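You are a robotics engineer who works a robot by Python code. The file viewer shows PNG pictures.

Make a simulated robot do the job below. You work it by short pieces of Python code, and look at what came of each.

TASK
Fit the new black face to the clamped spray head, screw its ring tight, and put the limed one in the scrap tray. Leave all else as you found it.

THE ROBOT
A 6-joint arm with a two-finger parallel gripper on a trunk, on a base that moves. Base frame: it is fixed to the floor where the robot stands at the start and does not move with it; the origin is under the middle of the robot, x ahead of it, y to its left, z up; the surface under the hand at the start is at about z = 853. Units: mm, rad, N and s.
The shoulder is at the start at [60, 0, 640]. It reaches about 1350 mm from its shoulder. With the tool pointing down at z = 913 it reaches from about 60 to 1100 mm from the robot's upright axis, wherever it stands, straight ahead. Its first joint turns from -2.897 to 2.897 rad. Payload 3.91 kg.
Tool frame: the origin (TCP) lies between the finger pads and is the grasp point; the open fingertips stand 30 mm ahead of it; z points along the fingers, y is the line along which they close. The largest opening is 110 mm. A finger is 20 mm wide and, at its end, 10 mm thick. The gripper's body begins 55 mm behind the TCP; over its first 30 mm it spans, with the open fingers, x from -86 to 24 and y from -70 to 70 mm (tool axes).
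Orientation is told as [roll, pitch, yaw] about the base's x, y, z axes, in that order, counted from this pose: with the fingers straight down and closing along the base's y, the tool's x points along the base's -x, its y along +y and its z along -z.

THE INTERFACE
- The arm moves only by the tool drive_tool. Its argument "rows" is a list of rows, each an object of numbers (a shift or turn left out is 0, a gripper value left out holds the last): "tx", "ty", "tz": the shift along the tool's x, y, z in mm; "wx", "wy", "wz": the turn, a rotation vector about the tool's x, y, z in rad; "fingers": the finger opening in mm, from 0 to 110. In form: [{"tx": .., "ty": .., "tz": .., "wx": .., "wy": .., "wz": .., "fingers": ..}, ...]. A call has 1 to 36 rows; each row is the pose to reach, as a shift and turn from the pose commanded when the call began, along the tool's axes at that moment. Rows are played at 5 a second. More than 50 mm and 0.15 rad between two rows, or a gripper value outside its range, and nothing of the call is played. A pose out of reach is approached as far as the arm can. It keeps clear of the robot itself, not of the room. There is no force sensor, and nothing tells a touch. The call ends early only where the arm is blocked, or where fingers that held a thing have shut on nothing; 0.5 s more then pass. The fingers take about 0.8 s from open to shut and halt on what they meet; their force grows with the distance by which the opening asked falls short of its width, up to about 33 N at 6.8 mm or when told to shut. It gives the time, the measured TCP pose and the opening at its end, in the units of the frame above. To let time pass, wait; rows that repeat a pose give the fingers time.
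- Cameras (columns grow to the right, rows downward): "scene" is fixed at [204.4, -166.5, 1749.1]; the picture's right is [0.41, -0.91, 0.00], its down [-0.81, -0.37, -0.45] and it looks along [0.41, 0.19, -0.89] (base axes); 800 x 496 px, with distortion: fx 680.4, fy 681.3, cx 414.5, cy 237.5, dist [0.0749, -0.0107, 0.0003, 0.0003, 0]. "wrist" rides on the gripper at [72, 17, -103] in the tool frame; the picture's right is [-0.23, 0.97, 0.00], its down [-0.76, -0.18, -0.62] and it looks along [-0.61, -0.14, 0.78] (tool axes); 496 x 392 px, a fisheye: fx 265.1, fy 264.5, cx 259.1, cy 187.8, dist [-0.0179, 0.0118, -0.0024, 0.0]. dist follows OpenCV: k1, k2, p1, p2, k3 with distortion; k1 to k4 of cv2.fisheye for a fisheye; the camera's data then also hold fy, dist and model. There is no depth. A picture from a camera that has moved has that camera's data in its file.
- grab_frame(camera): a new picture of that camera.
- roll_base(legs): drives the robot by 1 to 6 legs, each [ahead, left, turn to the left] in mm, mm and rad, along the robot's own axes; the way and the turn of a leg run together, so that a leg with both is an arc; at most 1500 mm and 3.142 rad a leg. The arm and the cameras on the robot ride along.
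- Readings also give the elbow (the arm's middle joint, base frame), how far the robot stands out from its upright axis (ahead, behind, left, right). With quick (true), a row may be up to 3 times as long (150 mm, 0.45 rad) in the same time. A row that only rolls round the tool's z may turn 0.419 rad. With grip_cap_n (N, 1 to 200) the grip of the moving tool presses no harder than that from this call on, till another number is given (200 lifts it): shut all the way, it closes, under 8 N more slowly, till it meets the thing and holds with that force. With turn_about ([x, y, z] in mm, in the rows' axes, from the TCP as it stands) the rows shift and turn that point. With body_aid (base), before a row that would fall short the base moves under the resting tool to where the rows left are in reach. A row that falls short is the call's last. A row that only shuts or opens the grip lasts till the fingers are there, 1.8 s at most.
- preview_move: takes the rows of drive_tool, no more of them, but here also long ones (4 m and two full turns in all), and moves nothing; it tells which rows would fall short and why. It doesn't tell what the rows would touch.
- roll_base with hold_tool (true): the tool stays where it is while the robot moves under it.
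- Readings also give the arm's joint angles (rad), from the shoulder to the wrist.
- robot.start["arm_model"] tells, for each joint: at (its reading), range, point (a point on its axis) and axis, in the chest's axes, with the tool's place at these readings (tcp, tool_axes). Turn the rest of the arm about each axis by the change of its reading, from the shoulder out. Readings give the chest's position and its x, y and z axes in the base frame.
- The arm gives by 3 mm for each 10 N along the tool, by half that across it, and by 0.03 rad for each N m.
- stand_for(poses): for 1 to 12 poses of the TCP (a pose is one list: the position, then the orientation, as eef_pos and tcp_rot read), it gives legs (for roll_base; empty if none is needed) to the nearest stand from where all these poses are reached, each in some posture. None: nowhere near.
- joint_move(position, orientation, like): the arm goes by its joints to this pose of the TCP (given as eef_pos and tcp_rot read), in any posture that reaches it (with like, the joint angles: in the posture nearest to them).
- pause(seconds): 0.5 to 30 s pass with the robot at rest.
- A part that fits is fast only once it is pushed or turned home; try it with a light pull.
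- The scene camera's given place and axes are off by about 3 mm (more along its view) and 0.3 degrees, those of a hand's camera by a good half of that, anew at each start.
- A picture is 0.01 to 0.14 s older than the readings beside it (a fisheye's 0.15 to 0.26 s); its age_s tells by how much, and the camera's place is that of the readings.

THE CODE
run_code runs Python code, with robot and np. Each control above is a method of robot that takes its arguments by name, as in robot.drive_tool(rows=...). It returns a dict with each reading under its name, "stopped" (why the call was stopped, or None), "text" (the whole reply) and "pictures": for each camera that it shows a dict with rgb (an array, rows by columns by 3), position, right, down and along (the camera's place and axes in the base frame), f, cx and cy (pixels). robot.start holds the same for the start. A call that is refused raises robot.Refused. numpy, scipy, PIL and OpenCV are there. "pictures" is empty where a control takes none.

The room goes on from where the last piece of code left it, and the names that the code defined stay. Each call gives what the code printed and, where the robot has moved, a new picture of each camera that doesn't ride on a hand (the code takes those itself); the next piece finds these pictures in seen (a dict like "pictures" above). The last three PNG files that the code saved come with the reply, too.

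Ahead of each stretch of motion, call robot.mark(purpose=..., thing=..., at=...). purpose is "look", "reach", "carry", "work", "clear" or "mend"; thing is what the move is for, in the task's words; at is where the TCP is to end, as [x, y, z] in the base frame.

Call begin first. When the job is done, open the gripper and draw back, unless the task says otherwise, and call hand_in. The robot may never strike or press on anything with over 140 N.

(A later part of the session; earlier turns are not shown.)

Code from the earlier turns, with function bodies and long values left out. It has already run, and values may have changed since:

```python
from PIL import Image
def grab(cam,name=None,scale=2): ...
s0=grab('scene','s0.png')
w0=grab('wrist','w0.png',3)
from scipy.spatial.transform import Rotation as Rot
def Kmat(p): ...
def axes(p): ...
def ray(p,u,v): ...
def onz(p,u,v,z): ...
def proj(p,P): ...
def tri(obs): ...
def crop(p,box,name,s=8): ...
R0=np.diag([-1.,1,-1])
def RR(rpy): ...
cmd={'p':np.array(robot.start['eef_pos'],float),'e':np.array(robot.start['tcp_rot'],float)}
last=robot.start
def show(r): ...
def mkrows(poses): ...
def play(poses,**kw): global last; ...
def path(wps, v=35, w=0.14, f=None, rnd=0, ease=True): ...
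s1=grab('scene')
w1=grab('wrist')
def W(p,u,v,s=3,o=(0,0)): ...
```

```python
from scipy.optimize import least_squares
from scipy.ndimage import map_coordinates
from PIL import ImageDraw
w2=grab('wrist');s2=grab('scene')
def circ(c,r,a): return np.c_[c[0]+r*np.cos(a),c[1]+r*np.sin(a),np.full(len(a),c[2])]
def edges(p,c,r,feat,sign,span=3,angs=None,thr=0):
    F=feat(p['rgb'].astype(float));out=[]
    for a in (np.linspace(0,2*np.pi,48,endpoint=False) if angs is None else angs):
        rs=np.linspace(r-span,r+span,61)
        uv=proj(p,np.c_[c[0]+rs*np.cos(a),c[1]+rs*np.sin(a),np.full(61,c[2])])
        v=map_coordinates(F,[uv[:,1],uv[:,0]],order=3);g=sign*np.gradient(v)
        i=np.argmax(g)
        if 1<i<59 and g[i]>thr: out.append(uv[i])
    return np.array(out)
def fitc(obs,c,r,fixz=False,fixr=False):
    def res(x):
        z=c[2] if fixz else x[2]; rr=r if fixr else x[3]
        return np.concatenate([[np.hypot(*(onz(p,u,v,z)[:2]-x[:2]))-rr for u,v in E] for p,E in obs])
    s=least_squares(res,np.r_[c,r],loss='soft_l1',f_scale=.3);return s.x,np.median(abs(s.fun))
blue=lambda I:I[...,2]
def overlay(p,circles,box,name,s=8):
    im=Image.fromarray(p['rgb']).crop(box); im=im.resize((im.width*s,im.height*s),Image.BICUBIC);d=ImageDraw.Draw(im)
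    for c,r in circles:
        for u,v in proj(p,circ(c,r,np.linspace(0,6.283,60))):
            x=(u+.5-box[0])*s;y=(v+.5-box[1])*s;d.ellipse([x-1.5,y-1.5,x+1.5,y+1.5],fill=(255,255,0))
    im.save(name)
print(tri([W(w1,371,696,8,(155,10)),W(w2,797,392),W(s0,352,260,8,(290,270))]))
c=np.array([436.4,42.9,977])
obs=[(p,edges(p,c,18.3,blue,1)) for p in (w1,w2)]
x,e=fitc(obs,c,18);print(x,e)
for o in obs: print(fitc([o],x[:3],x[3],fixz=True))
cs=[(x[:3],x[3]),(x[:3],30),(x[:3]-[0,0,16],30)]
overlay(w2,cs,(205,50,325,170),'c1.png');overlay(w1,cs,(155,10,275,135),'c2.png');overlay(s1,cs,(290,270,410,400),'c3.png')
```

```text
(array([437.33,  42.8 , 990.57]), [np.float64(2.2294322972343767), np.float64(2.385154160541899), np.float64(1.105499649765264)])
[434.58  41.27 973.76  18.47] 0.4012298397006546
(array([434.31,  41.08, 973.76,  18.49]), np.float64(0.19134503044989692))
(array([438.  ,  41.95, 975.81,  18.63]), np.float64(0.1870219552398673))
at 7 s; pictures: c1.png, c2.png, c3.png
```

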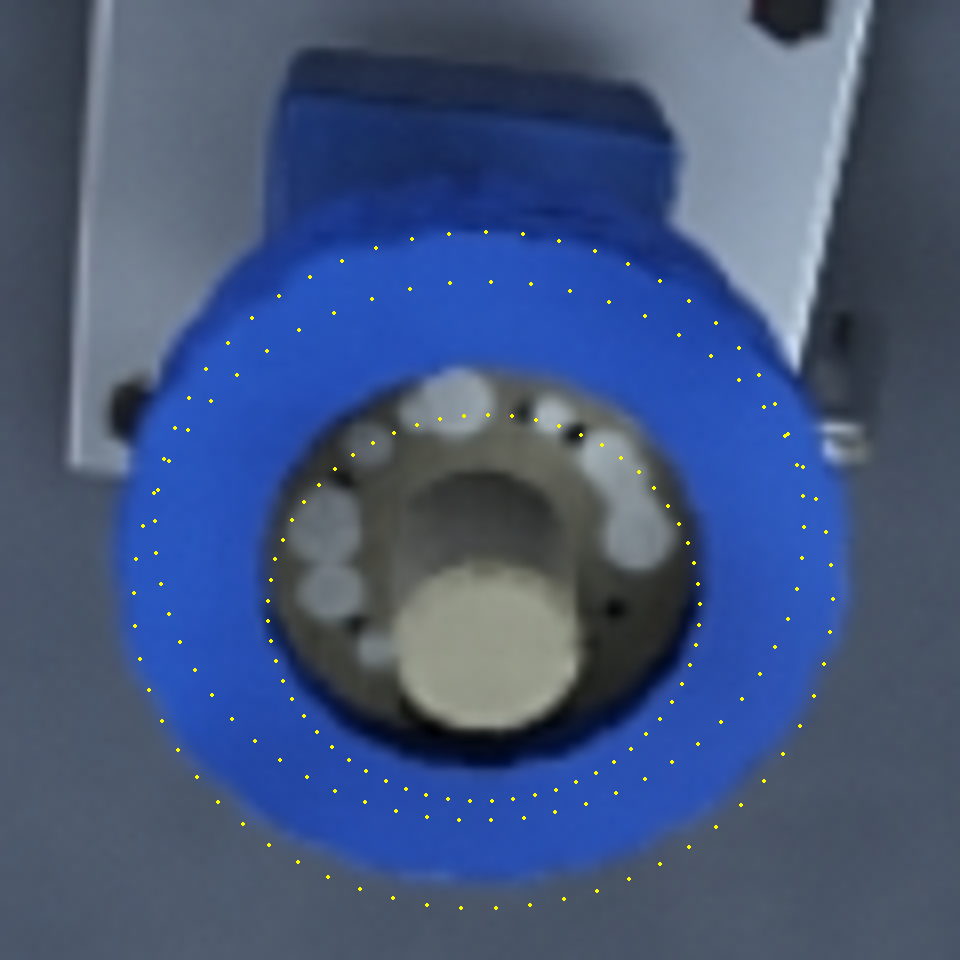

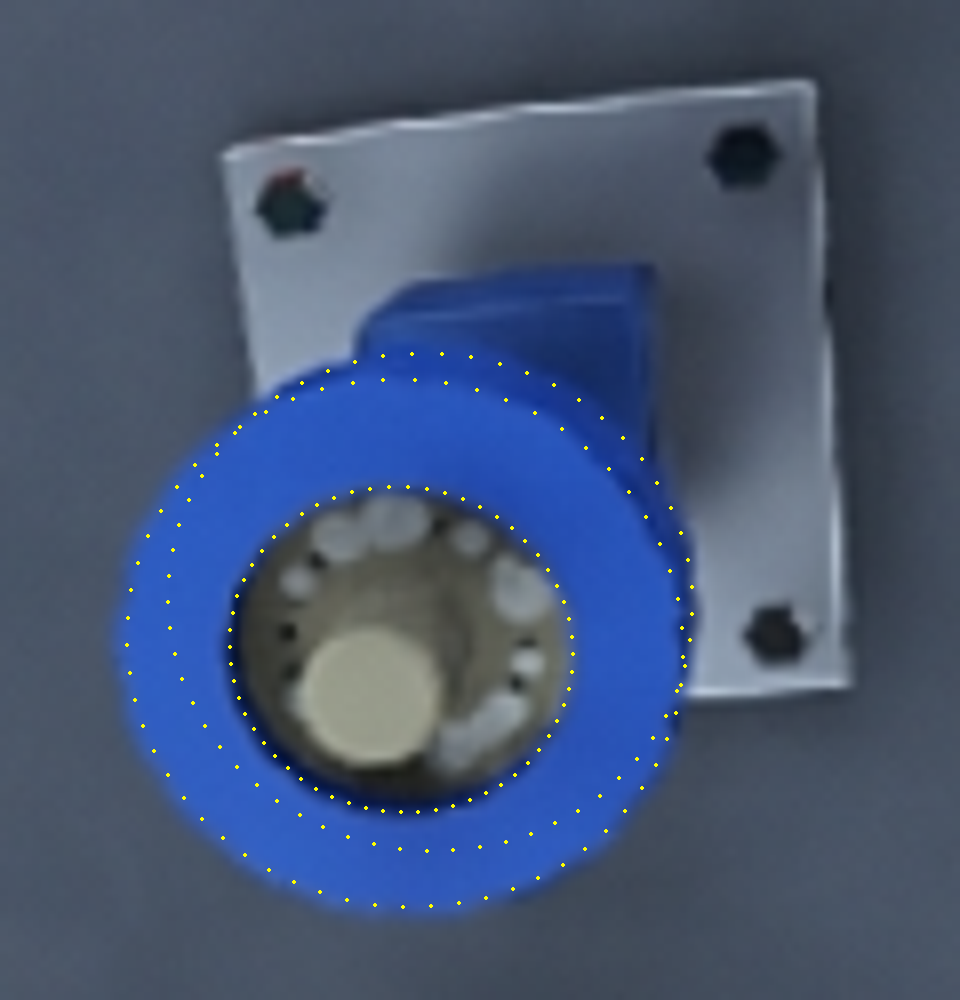

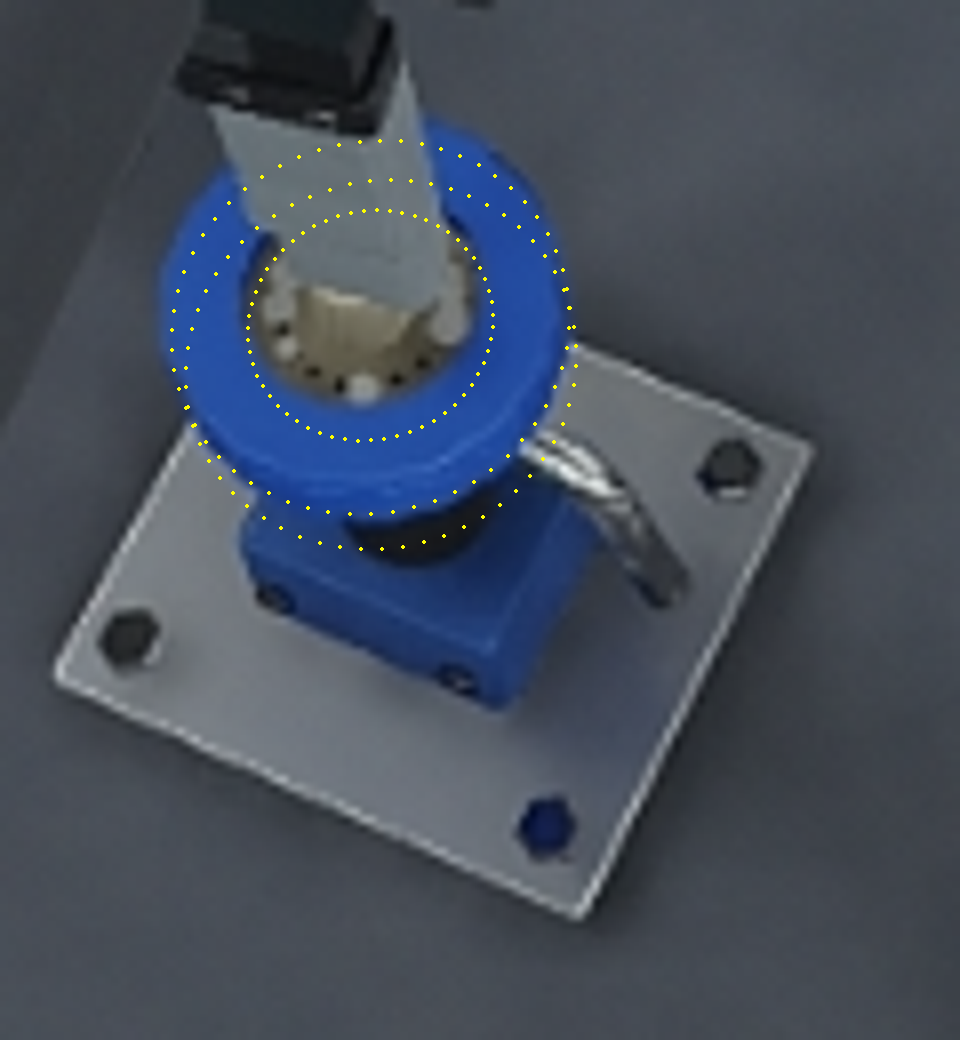

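```python
print(last['text'])
for i in range(3):
    r=robot.grab_frame(camera='wrist');p=r['pictures']['wrist'];print(r.keys(),p['position'],p['along']*1000)
R=RR(last['tcp_rot']);print(R.T@(w2['position']-np.array(last['eef_pos'])),1000*R.T@axes(w2))
R=RR(robot.start['tcp_rot']);print(R.T@(w0['position']-np.array(robot.start['eef_pos'])),1000*R.T@axes(w0))
crop(w2,(110,130,220,250),'c1.png');crop(w2,(315,100,425,220),'c2.png');crop(w2,(360,0,490,165),'c3.png')
```

```text
clock: 6.9
eef_pos: [436.7, 44.5, 1036.6]
tcp_rot: [0.004, 0.0, -2.8]
grip_width: 81.7
joint angles: [-0.12, -0.368, 0.0, 1.963, -0.003, 1.545, 2.92]
elbow: [-109.0, -15.9, 1211.3]
joints allow a turn about the tool's z of: [0.0, -5.934]
robot x, y, heading: [0.9, -2.1, -0.0]
stands out: [536.0, 305.0, 305.0, 305.0]
chest position: [60.9, 0.2, 639.4]
chest axes: [[1.0, 0.0, -0.0013], [0.0, 1.0, 0.0], [0.0013, 0.0, 1.0]]
dict_keys(['stopped', 'text', 'taken', 'pictures']) [ 511.    54.4 1138.8] [-617.2  -71.9 -783.5]
dict_keys(['stopped', 'text', 'taken', 'pictures']) [ 511.    54.4 1138.8] [-617.2  -71.9 -783.5]
dict_keys(['stopped', 'text', 'taken', 'pictures']) [ 511.    54.4 1138.8] [-617.2  -71.9 -783.5]
[  73.32   15.97 -102.14] [[-226.47 -762.76 -605.63]
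 [ 974.01 -176.36 -142.14]
 [   1.7  -622.11  782.94]]
[  71.2    17.2  -102.47] [[-226.8  -762.72 -605.62]
 [ 974.   -177.1  -141.9 ]
 [   1.03 -622.04  783.01]]
at 7 s; pictures: c1.png, c2.png, c3.png
```

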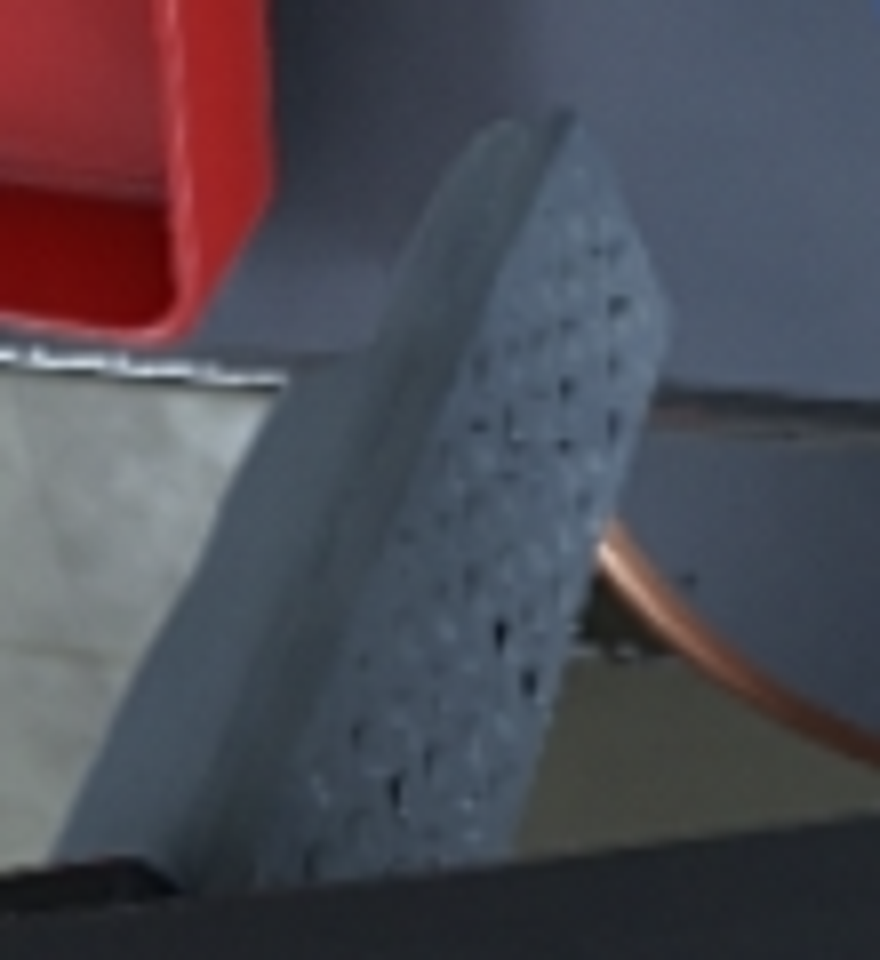

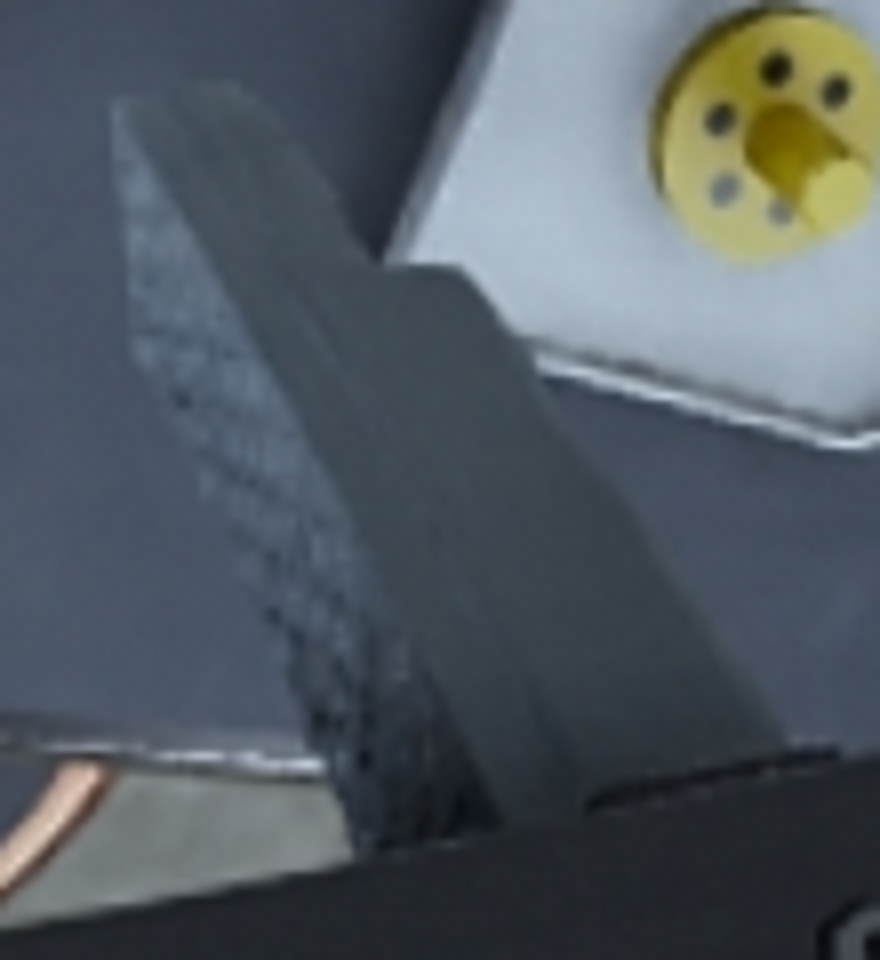

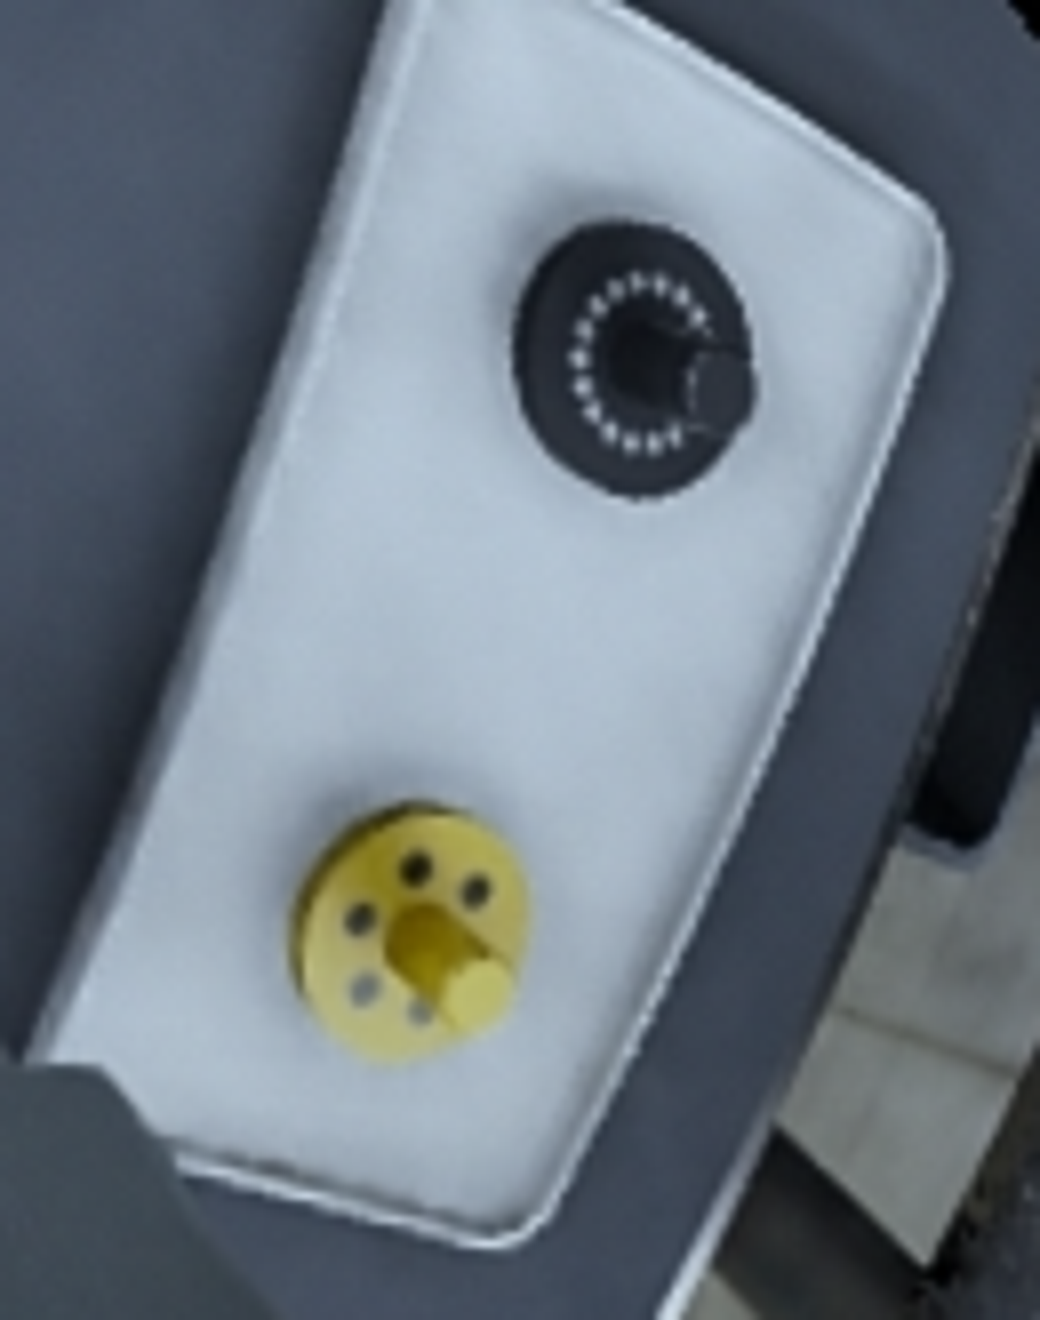

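```python
Rtc=Rot.from_matrix(np.array([[-226.6,-762.74,-605.62],[974,-176.7,-142.0],[1.3,-622.08,782.97]])/1000).as_matrix()
ptc=np.array([72.,17,-102.7])
def toolpose(p):
    R=Rot.from_matrix(axes(p)).as_matrix()@Rtc.T; return np.array(p['position'])-R@ptc,R
for p in (w0,w1,w2):
    t,R=toolpose(p);print(t,Rot.from_matrix(R@R0).as_euler('xyz')*1000)
def adj(p,x):
    q=dict(p)
    if p['model']=='fisheye':
        t,R=toolpose(p);A=R@Rot.from_rotvec(x[3:6]).as_matrix()@Rtc;q['position']=t+R@(ptc+x[:3])
    else:
        A=Rot.from_rotvec(x[9:12]).as_matrix()@axes(p);q['position']=np.array(p['position'])+x[6:9]
    q['right'],q['down'],q['along']=A.T;return q
def intool(p,x):
    q=dict(p);A=Rot.from_rotvec(x[3:6]).as_matrix()@Rtc;q['position']=ptc+x[:3];q['right'],q['down'],q['along']=A.T;return q
ft=[W(w2,572,110,8,(110,130)),W(w2,674,322,8,(110,130)),W(w2,112,100,8,(315,100)),W(w2,135,358,8,(315,100))]
for _,u,v in ft: print(onz(intool(w2,np.zeros(6)),u,v,30))
o1=(155,10);os_=(290,270);ot=(410,285)
LM={'knob':[W(w1,371,696,8,o1),W(w2,486,647,8,(205,50)),W(s0,352,260,8,os_)],
'ring':[W(w1,400,653,8,o1),W(w2,483,573,8,(205,50)),W(s1,362,295,8,os_)],
'pFL':[W(w1,222,153,8,o1),W(w2,72,468,8,(205,50)),W(s1,53,680,8,os_)],
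'pBL':[W(w1,812,81,8,o1),W(w2,656,93)],
'pBR':[W(w1,850,686,8,o1),W(w2,945,128),W(s1,815,447,8,os_)],
'bBL':[W(w1,744,155,8,o1),W(w2,683,125)],
'bBR':[W(w1,777,635,8,o1),W(w2,911,152),W(s1,730,464,8,os_)],
'bFL':[W(w1,291,208,8,o1),W(s1,130,634,8,os_)],
'black':[W(w0,334,58),W(w1,875,556),W(w2,645,362,8,(360,0)),W(s0,565,340,6,ot)],
'yellow':[W(w1,684,555),W(w2,418,942,8,(360,0)),W(s0,369,738,6,ot)],
'sheetBR':[W(w0,352,264),W(s0,1099,587,2),W(w1,1035,590)],
'sh1':[W(s0,1126,442,2),W(w0,339,471)],'sh2':[W(s0,962,381,2),W(w0,616,394)]}
def bundle(LM):
    names=list(LM);X0=np.concatenate([tri(LM[n])[0] for n in names])
    def res(x):
        out=list(x[:12]/np.r_[[1.5]*3,[.003]*3,3,3,5,[.005]*3])
        for i,n in enumerate(names):
            for p,u,v in LM[n]: out+=list((proj(adj(p,x),x[12+3*i:15+3*i])[0]-[u,v])/.4)
        F=np.array([onz(intool(w2,x),u,v,30) for _,u,v in ft]);out+=list(F.mean(0)[:2]/.4)
        return np.array(out)
    s=least_squares(res,np.r_[np.zeros(12),X0],loss='soft_l1',x_scale=np.r_[[1]*3,[.002]*3,[1]*3,[.002]*3,np.ones(len(X0))])
    print('rms',np.sqrt(np.mean(s.fun**2)),s.x[:3],s.x[3:6]*1000,s.x[6:9],s.x[9:12]*1000)
    for i,n in enumerate(names):print(n,s.x[12+3*i:15+3*i])
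    return s.x[:12]
cal=bundle(LM)
for _,u,v in ft: print(onz(intool(w2,cal),u,v,30))
```

```text
[ 645.1     1.82 1084.47] [ 0.3  -1.01 -0.22]
[ 479.68   31.22 1084.8 ] [    2.14    -4.65 -1398.66]
[ 437.59   45.94 1036.04] [    3.64     0.03 -2799.85]
[ 12.16 -44.02  30.  ]
[ -7.54 -43.3   30.  ]
[12.26 41.7  30.  ]
[-8.48 41.4  30.  ]
rms 0.7269667926855861 [-2.7   1.35  2.56] [-1.48 -7.52 -1.  ] [  1.82  -1.17 -10.34] [ 1.09 -3.68 -2.  ]
knob [438.78  39.77 992.99]
ring [438.88  39.65 979.36]
pFL [394.64  88.87 857.05]
pBL [483.17  89.21 856.26]
pBR [483.09  -9.73 856.78]
bBL [472.76  78.63 861.15]
bBR [472.72   1.37 861.84]
bFL [405.38  78.52 864.11]
black [ 523.13 -157.33  861.16]
yellow [ 423.35 -150.15  861.93]
sheetBR [ 616.15 -190.11  856.55]
sh1 [ 673.17 -170.56  957.29]
sh2 [674.16 -56.09 955.91]
[  9.42 -41.41  30.  ]
[-10.05 -40.75  30.  ]
[ 9.54 42.91 30.  ]
[-10.97  42.67  30.  ]
at 7 s; pictures: none, as the robot has not moved
```

```python
a1,a2,as1=adj(w1,cal),adj(w2,cal),adj(s1,cal)
c=np.array([438.8,39.7,979])
obs=[(p,edges(p,c,18.3,blue,1)) for p in (a1,a2)]
x,e=fitc(obs,c,18);print(x,e)
cs=[(x[:3],x[3]),(x[:3],30),(x[:3]-[0,0,16],30)]
for p in (a1,a2,as1): p['rgb']=np.clip(p['rgb']*1.4,0,255).astype(np.uint8)
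overlay(a2,cs,(205,50,325,170),'c1.png');overlay(a1,cs,(155,10,275,135),'c2.png');overlay(as1,cs,(300,280,380,360),'c3.png',12)
```

```text
[438.75  39.68 980.11  17.79] 0.14392069008647468
at 7 s; pictures: c1.png, c2.png, c3.png
```

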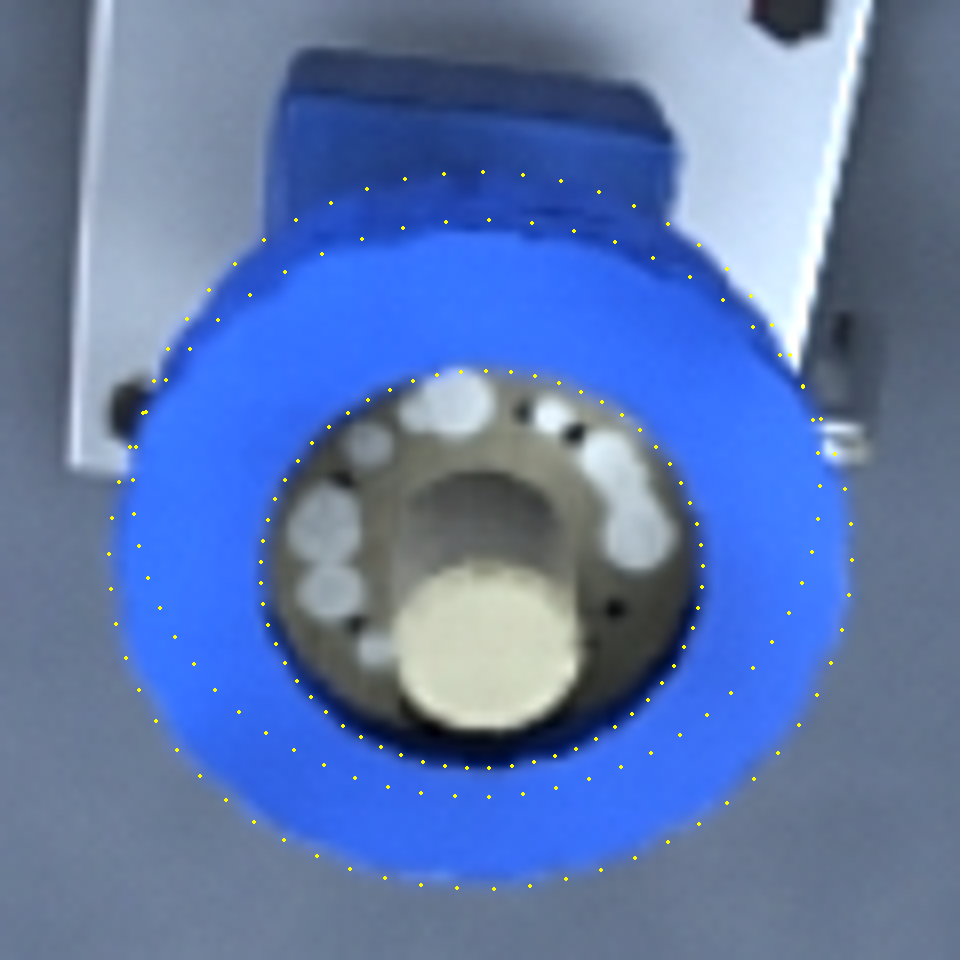

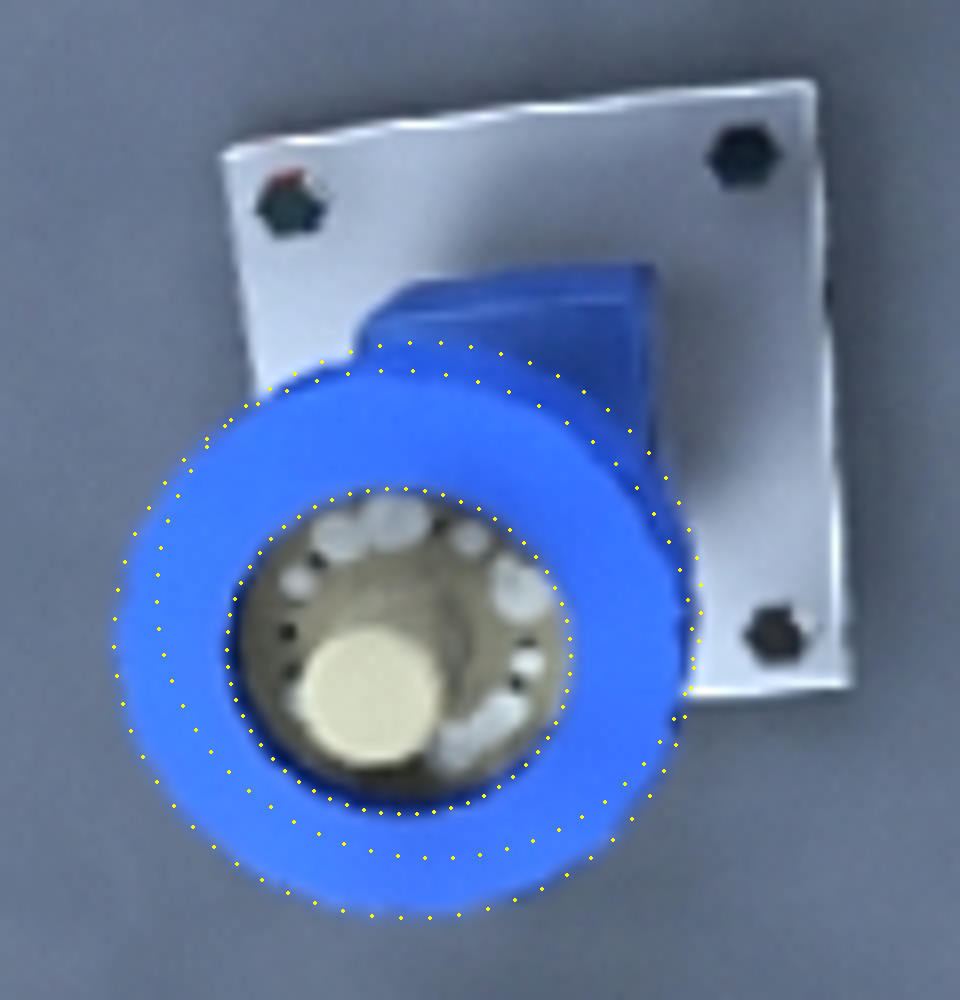

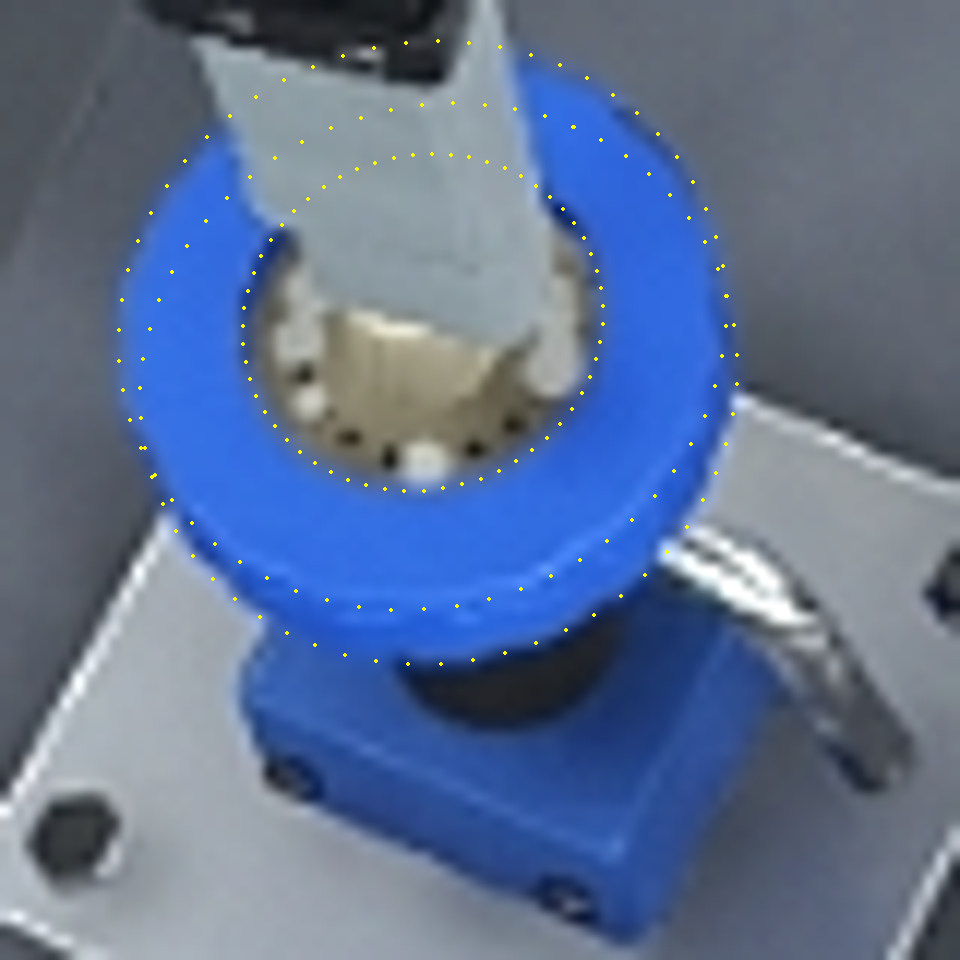

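```python
H=np.array([438.75,39.7])
def wrist(name=None):
    p=grab('wrist',name,3);t,R=toolpose(p);print('tcp(cam)',t,Rot.from_matrix(R@R0).as_euler('xyz')*1000,'minus cmd',t-cmd['p']);return p
cmd['p']=cmd['p']+np.array([1.0,2.3,1.0])
robot.mark(purpose='reach',thing='ring of the spray head',at=[438.8,39.7,996])
r=play(path([(H[0],H[1],1018,-2.8),(H[0],H[1],996,-2.8)],v=14,rnd=8))
w3=wrist('w3.png');a3=adj(w3,cal)
print(fitc([(a3,edges(a3,[*H,980],17.8,blue,1))],[*H,980],17.8,fixz=True))
print(fitc([(p,edges(p,[*H,980],17.8,blue,1)) for p in (a1,a2,a3)],[*H,980],17.8))
```

```text
t 8.4 pos [436.1, 38.3, 996.1] rot [0.004, 0.0, -2.798] grip 81.7 j [-0.105, -0.372, 0.0, 2.039, -0.003, 1.473, 2.902] stopped None
tcp(cam) [437.24  38.83 996.32] [    5.71    -0.21 -2799.88] minus cmd [-1.51 -0.87  0.32]
(array([438.32,  39.06, 980.  ,  17.75]), np.float64(0.12190881273180132))
(array([438.64,  39.52, 980.08,  17.78]), np.float64(0.2321416847775719))
at 8 s; pictures: scene, w3.png
```

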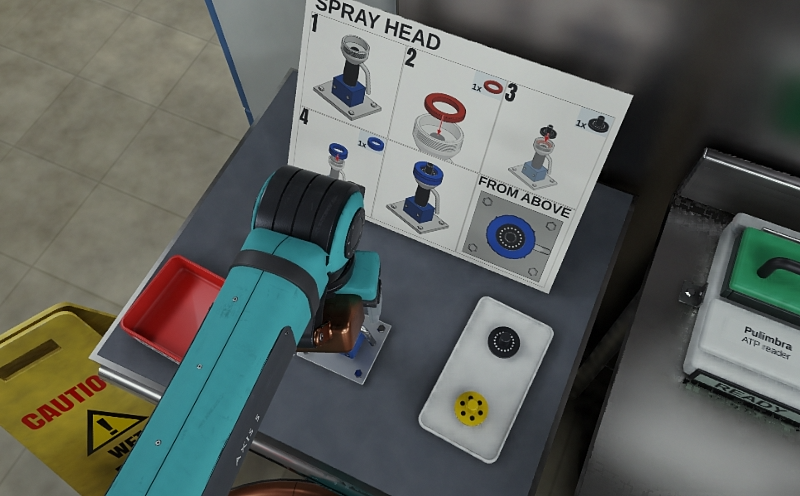

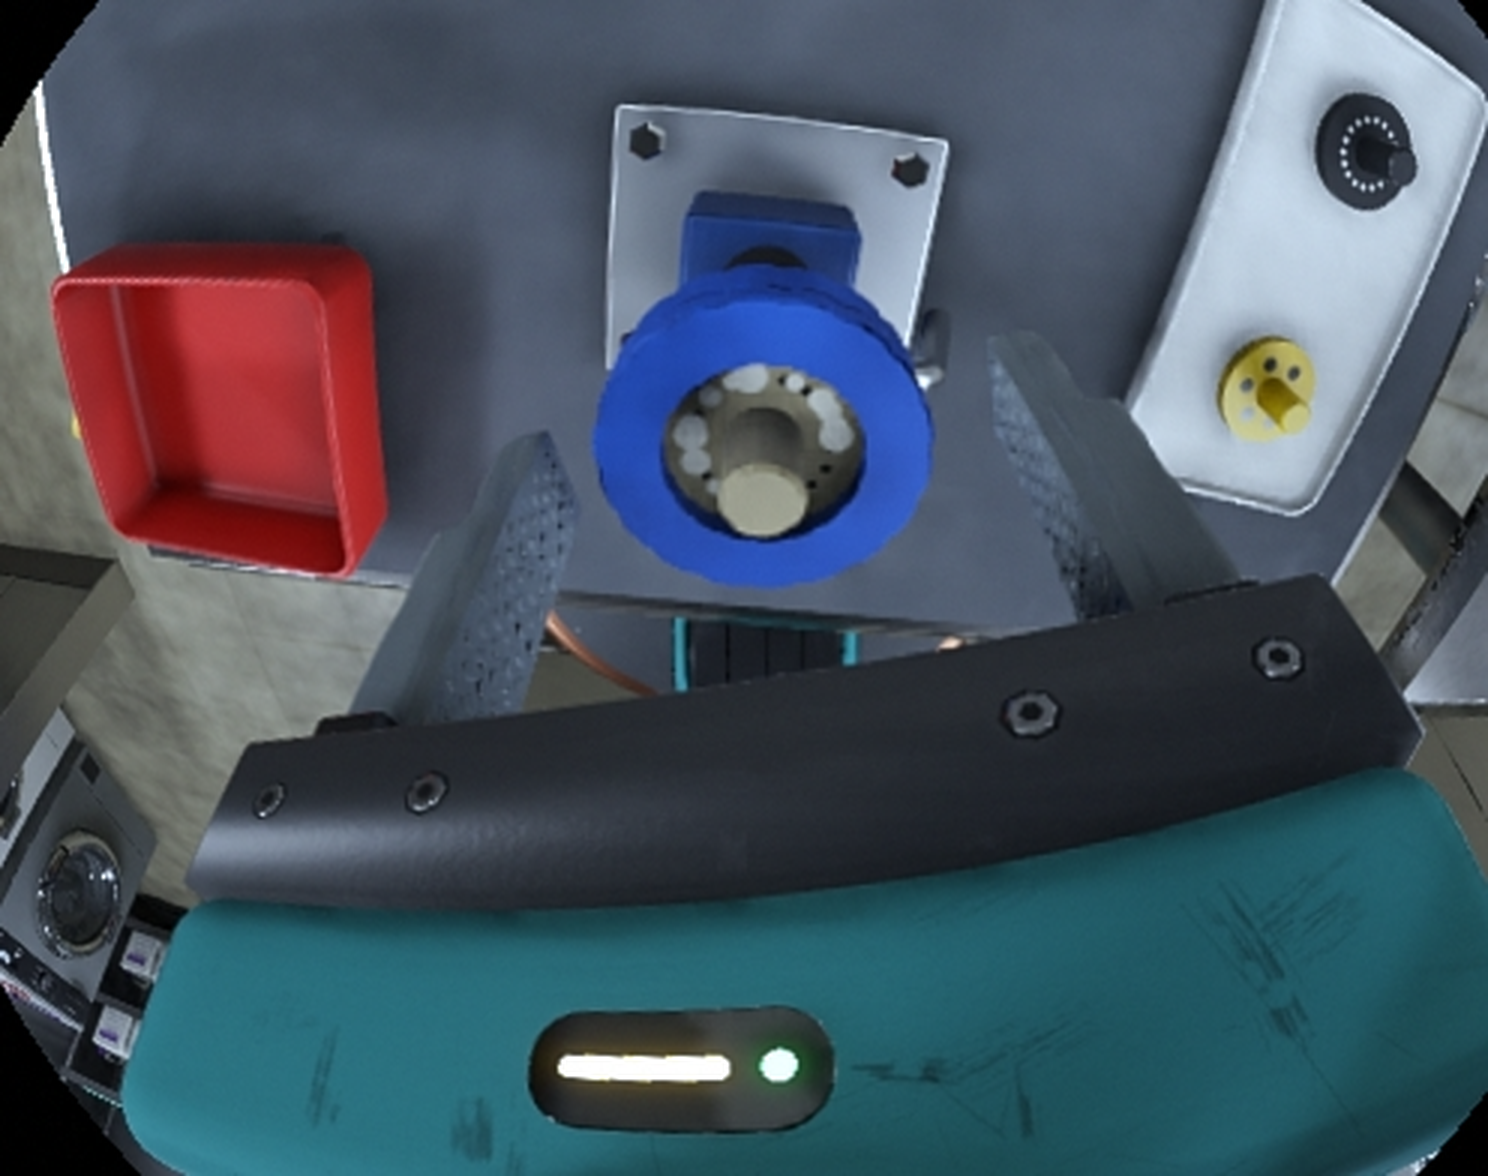

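```python
def sync(p):
    t,R=toolpose(p);e=Rot.from_matrix(R@R0).as_euler('xyz');e[2]+=2*np.pi*round((cmd['e'][2]-e[2])/(2*np.pi));cmd['p']=t;cmd['e']=e
sync(w3);H=np.array([438.5,39.3])
robot.mark(purpose='reach',thing='ring of the spray head',at=[*H,996])
r=play([([*H,996],[0,0,-2.8],70),([*H,996],[0,0,-2.8],0)])
w4=wrist('w4.png')
```

```text
t 9.7 pos [436.7, 39.0, 996.5] rot [-0.006, 0.0, -2.797] grip 58.5 j [-0.101, -0.368, 0.0, 2.035, 0.005, 1.475, 2.899] stopped None
tcp(cam) [439.25  40.24 996.77] [   -5.43    -2.5  -2798.61] minus cmd [0.75 0.94 0.77]
at 10 s; pictures: scene, w4.png
```

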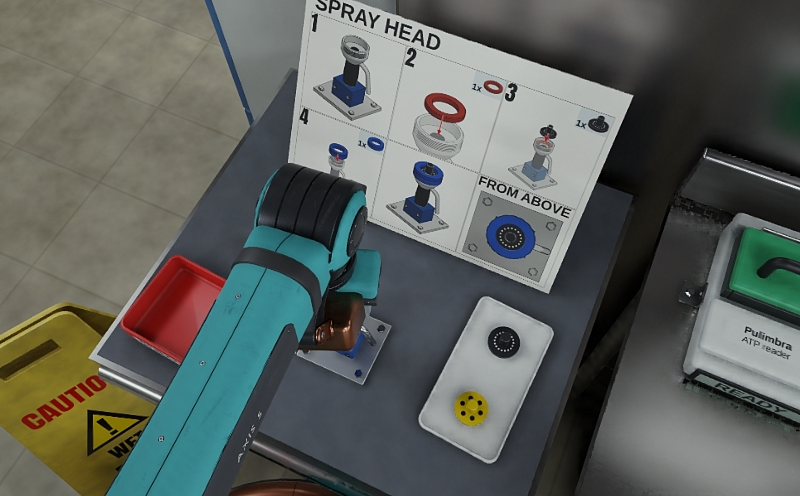

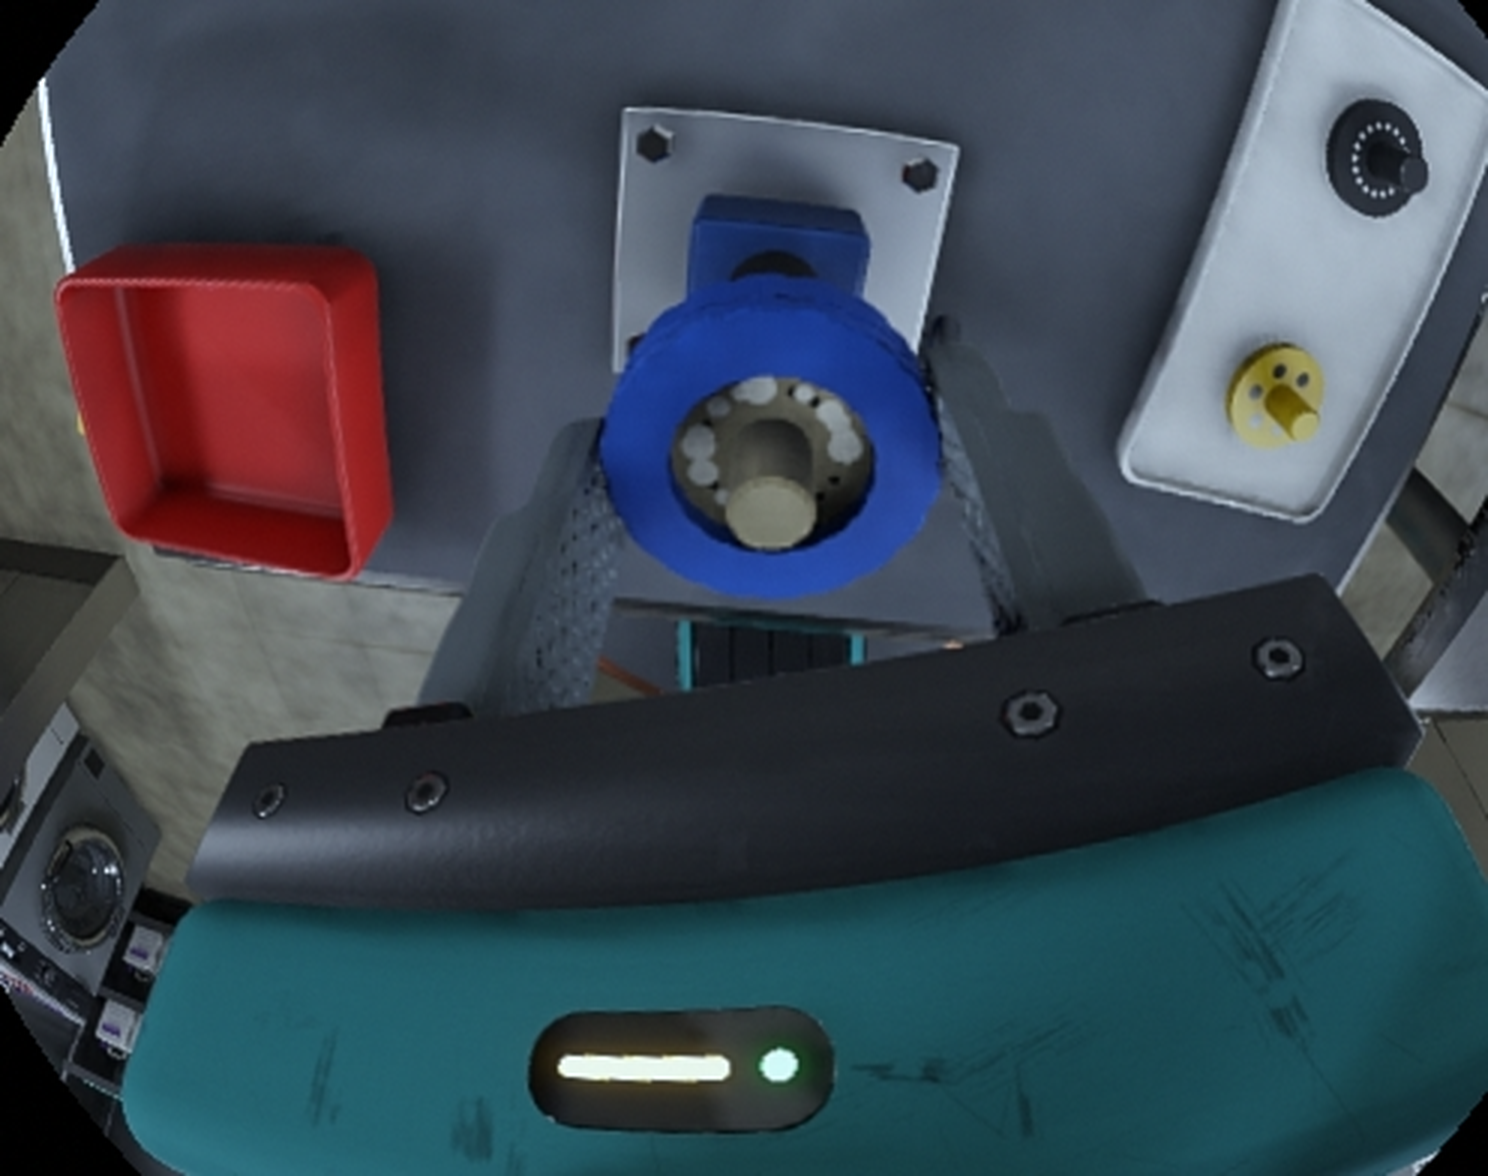

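```python
cmd['e']=np.array([-0.005,0.0,-2.8]);cmd['p']=np.array([438.9,39.5,996.3])
def turn(yaw,z,w=0.33,slow0=(0.06,0.12,0.2),slow1=(0.2,0.1),xy=None):
    y0=cmd['e'][2];z0=cmd['p'][2];D=abs(yaw-y0);n=max(0,int(np.ceil((D-sum(slow0)-sum(slow1))/w)))
    st=np.array(list(slow0)+[w]*n+list(slow1));s=np.cumsum(st)/st.sum();xy=H if xy is None else xy
    return [([*xy,z0+(z-z0)*k],[0,0,y0+(yaw-y0)*k],None) for k in s]
robot.mark(purpose='work',thing='ring of the spray head',at=[*H,998])
try:
    r=play(turn(0.1,998))
    w5=wrist('w5.png')
except robot.Refused as e: print('refused',e)
```

```text
t 12.7 pos [436.8, 39.8, 996.8] rot [-0.007, 0.006, 0.097] grip 58.5 j [-0.108, -0.367, 0.0, 2.033, -0.007, 1.48, 0.012] stopped None
tcp(cam) [437.89  39.88 996.96] [-6.87  3.62 95.14] minus cmd [-0.61  0.58 -1.04]
at 13 s; pictures: scene, w5.png
```

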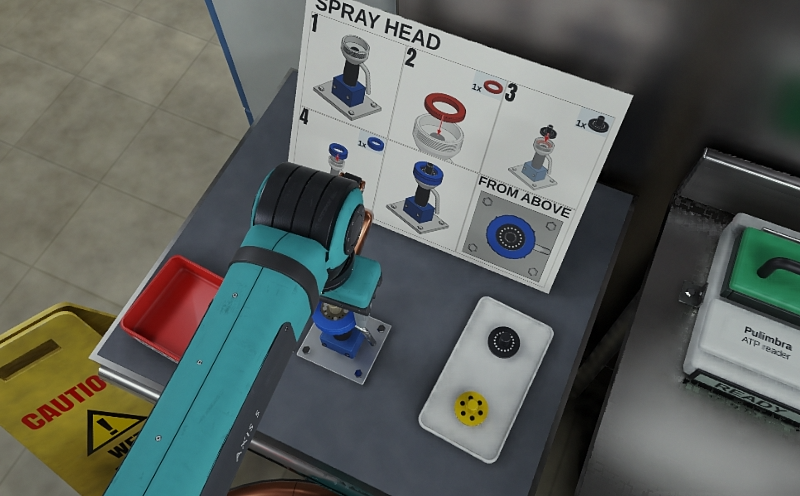

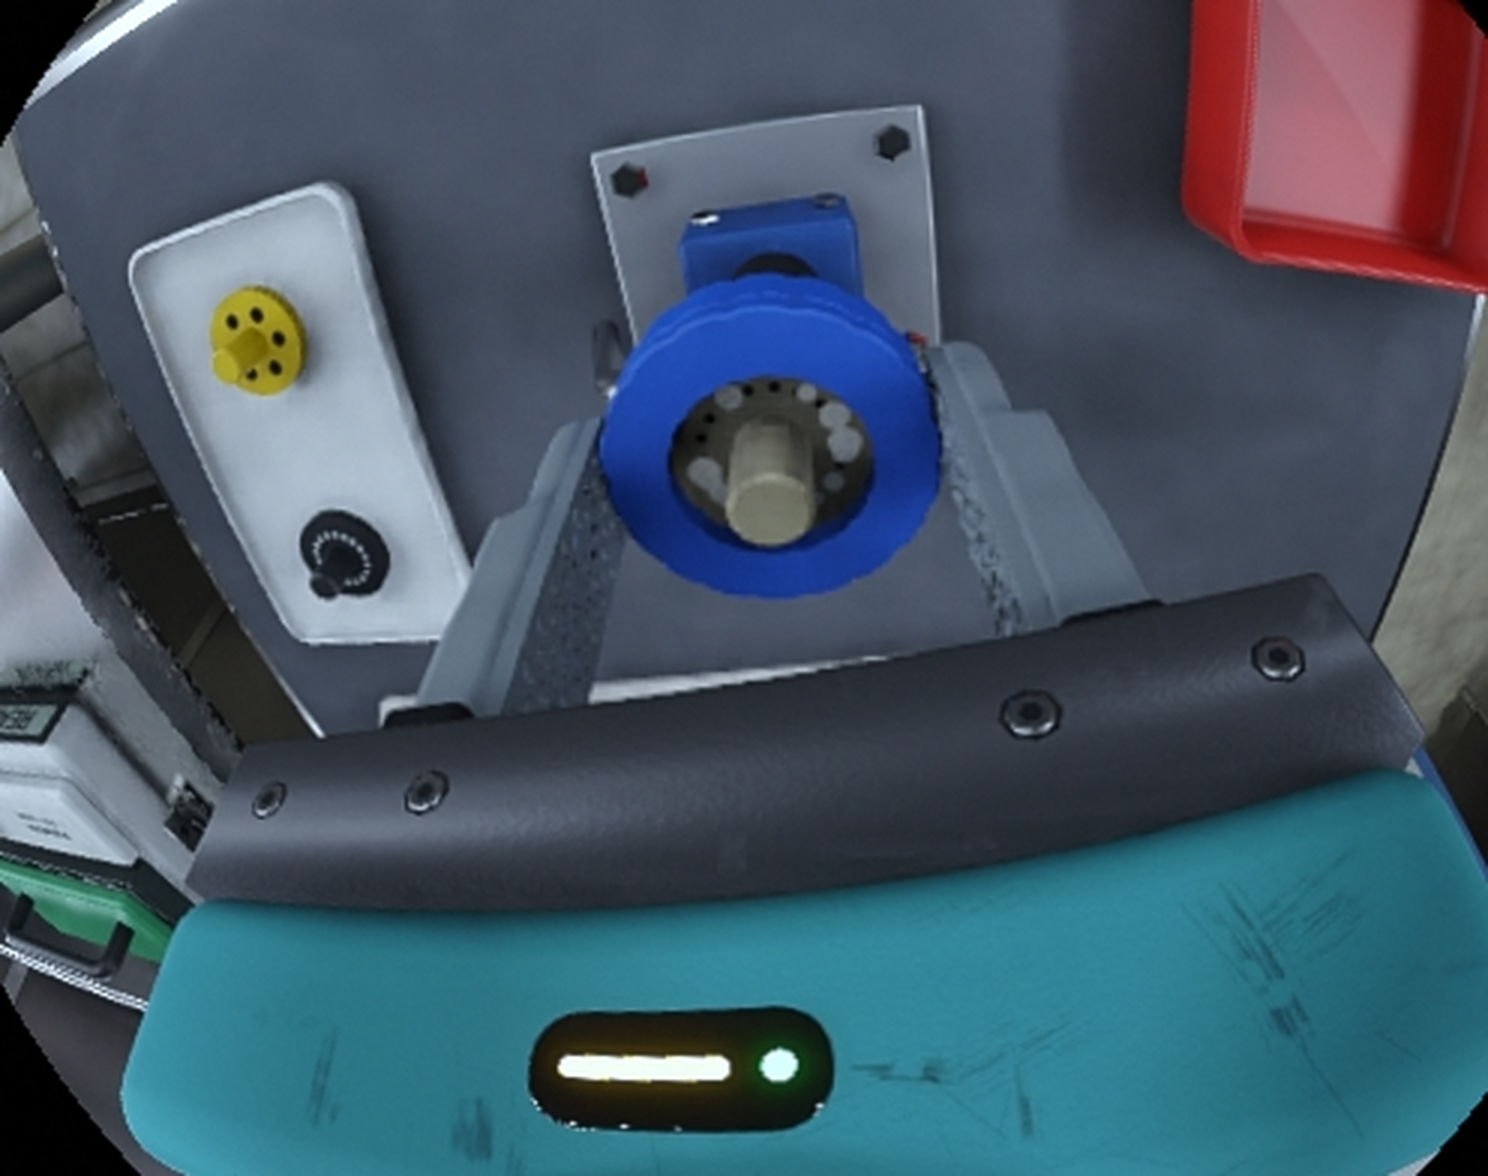

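```python
robot.mark(purpose='work',thing='ring of the spray head',at=[*H,1001])
r=play(turn(3.05,1001,slow0=(.12,.22)))
w6=wrist('w6.png')
ims=[Image.fromarray(p['rgb']).crop((195,85,320,205)).resize((625,600),Image.BICUBIC) for p in (w4,w5,w6)]
Image.fromarray(np.clip(np.hstack(ims)*1.4,0,255).astype(np.uint8)).save('c1.png')
```

```text
t 15.4 pos [437.9, 39.1, 998.0] rot [-0.008, 0.0, 3.053] grip 58.5 j [-0.099, -0.372, 0.0, 2.035, 0.007, 1.475, -2.953] stopped None
tcp(cam) [438.97  40.15 998.49] [  -5.31    0.03 3051.52] minus cmd [ 0.47  0.85 -2.51]
at 15 s; pictures: scene, w6.png, c1.png
```

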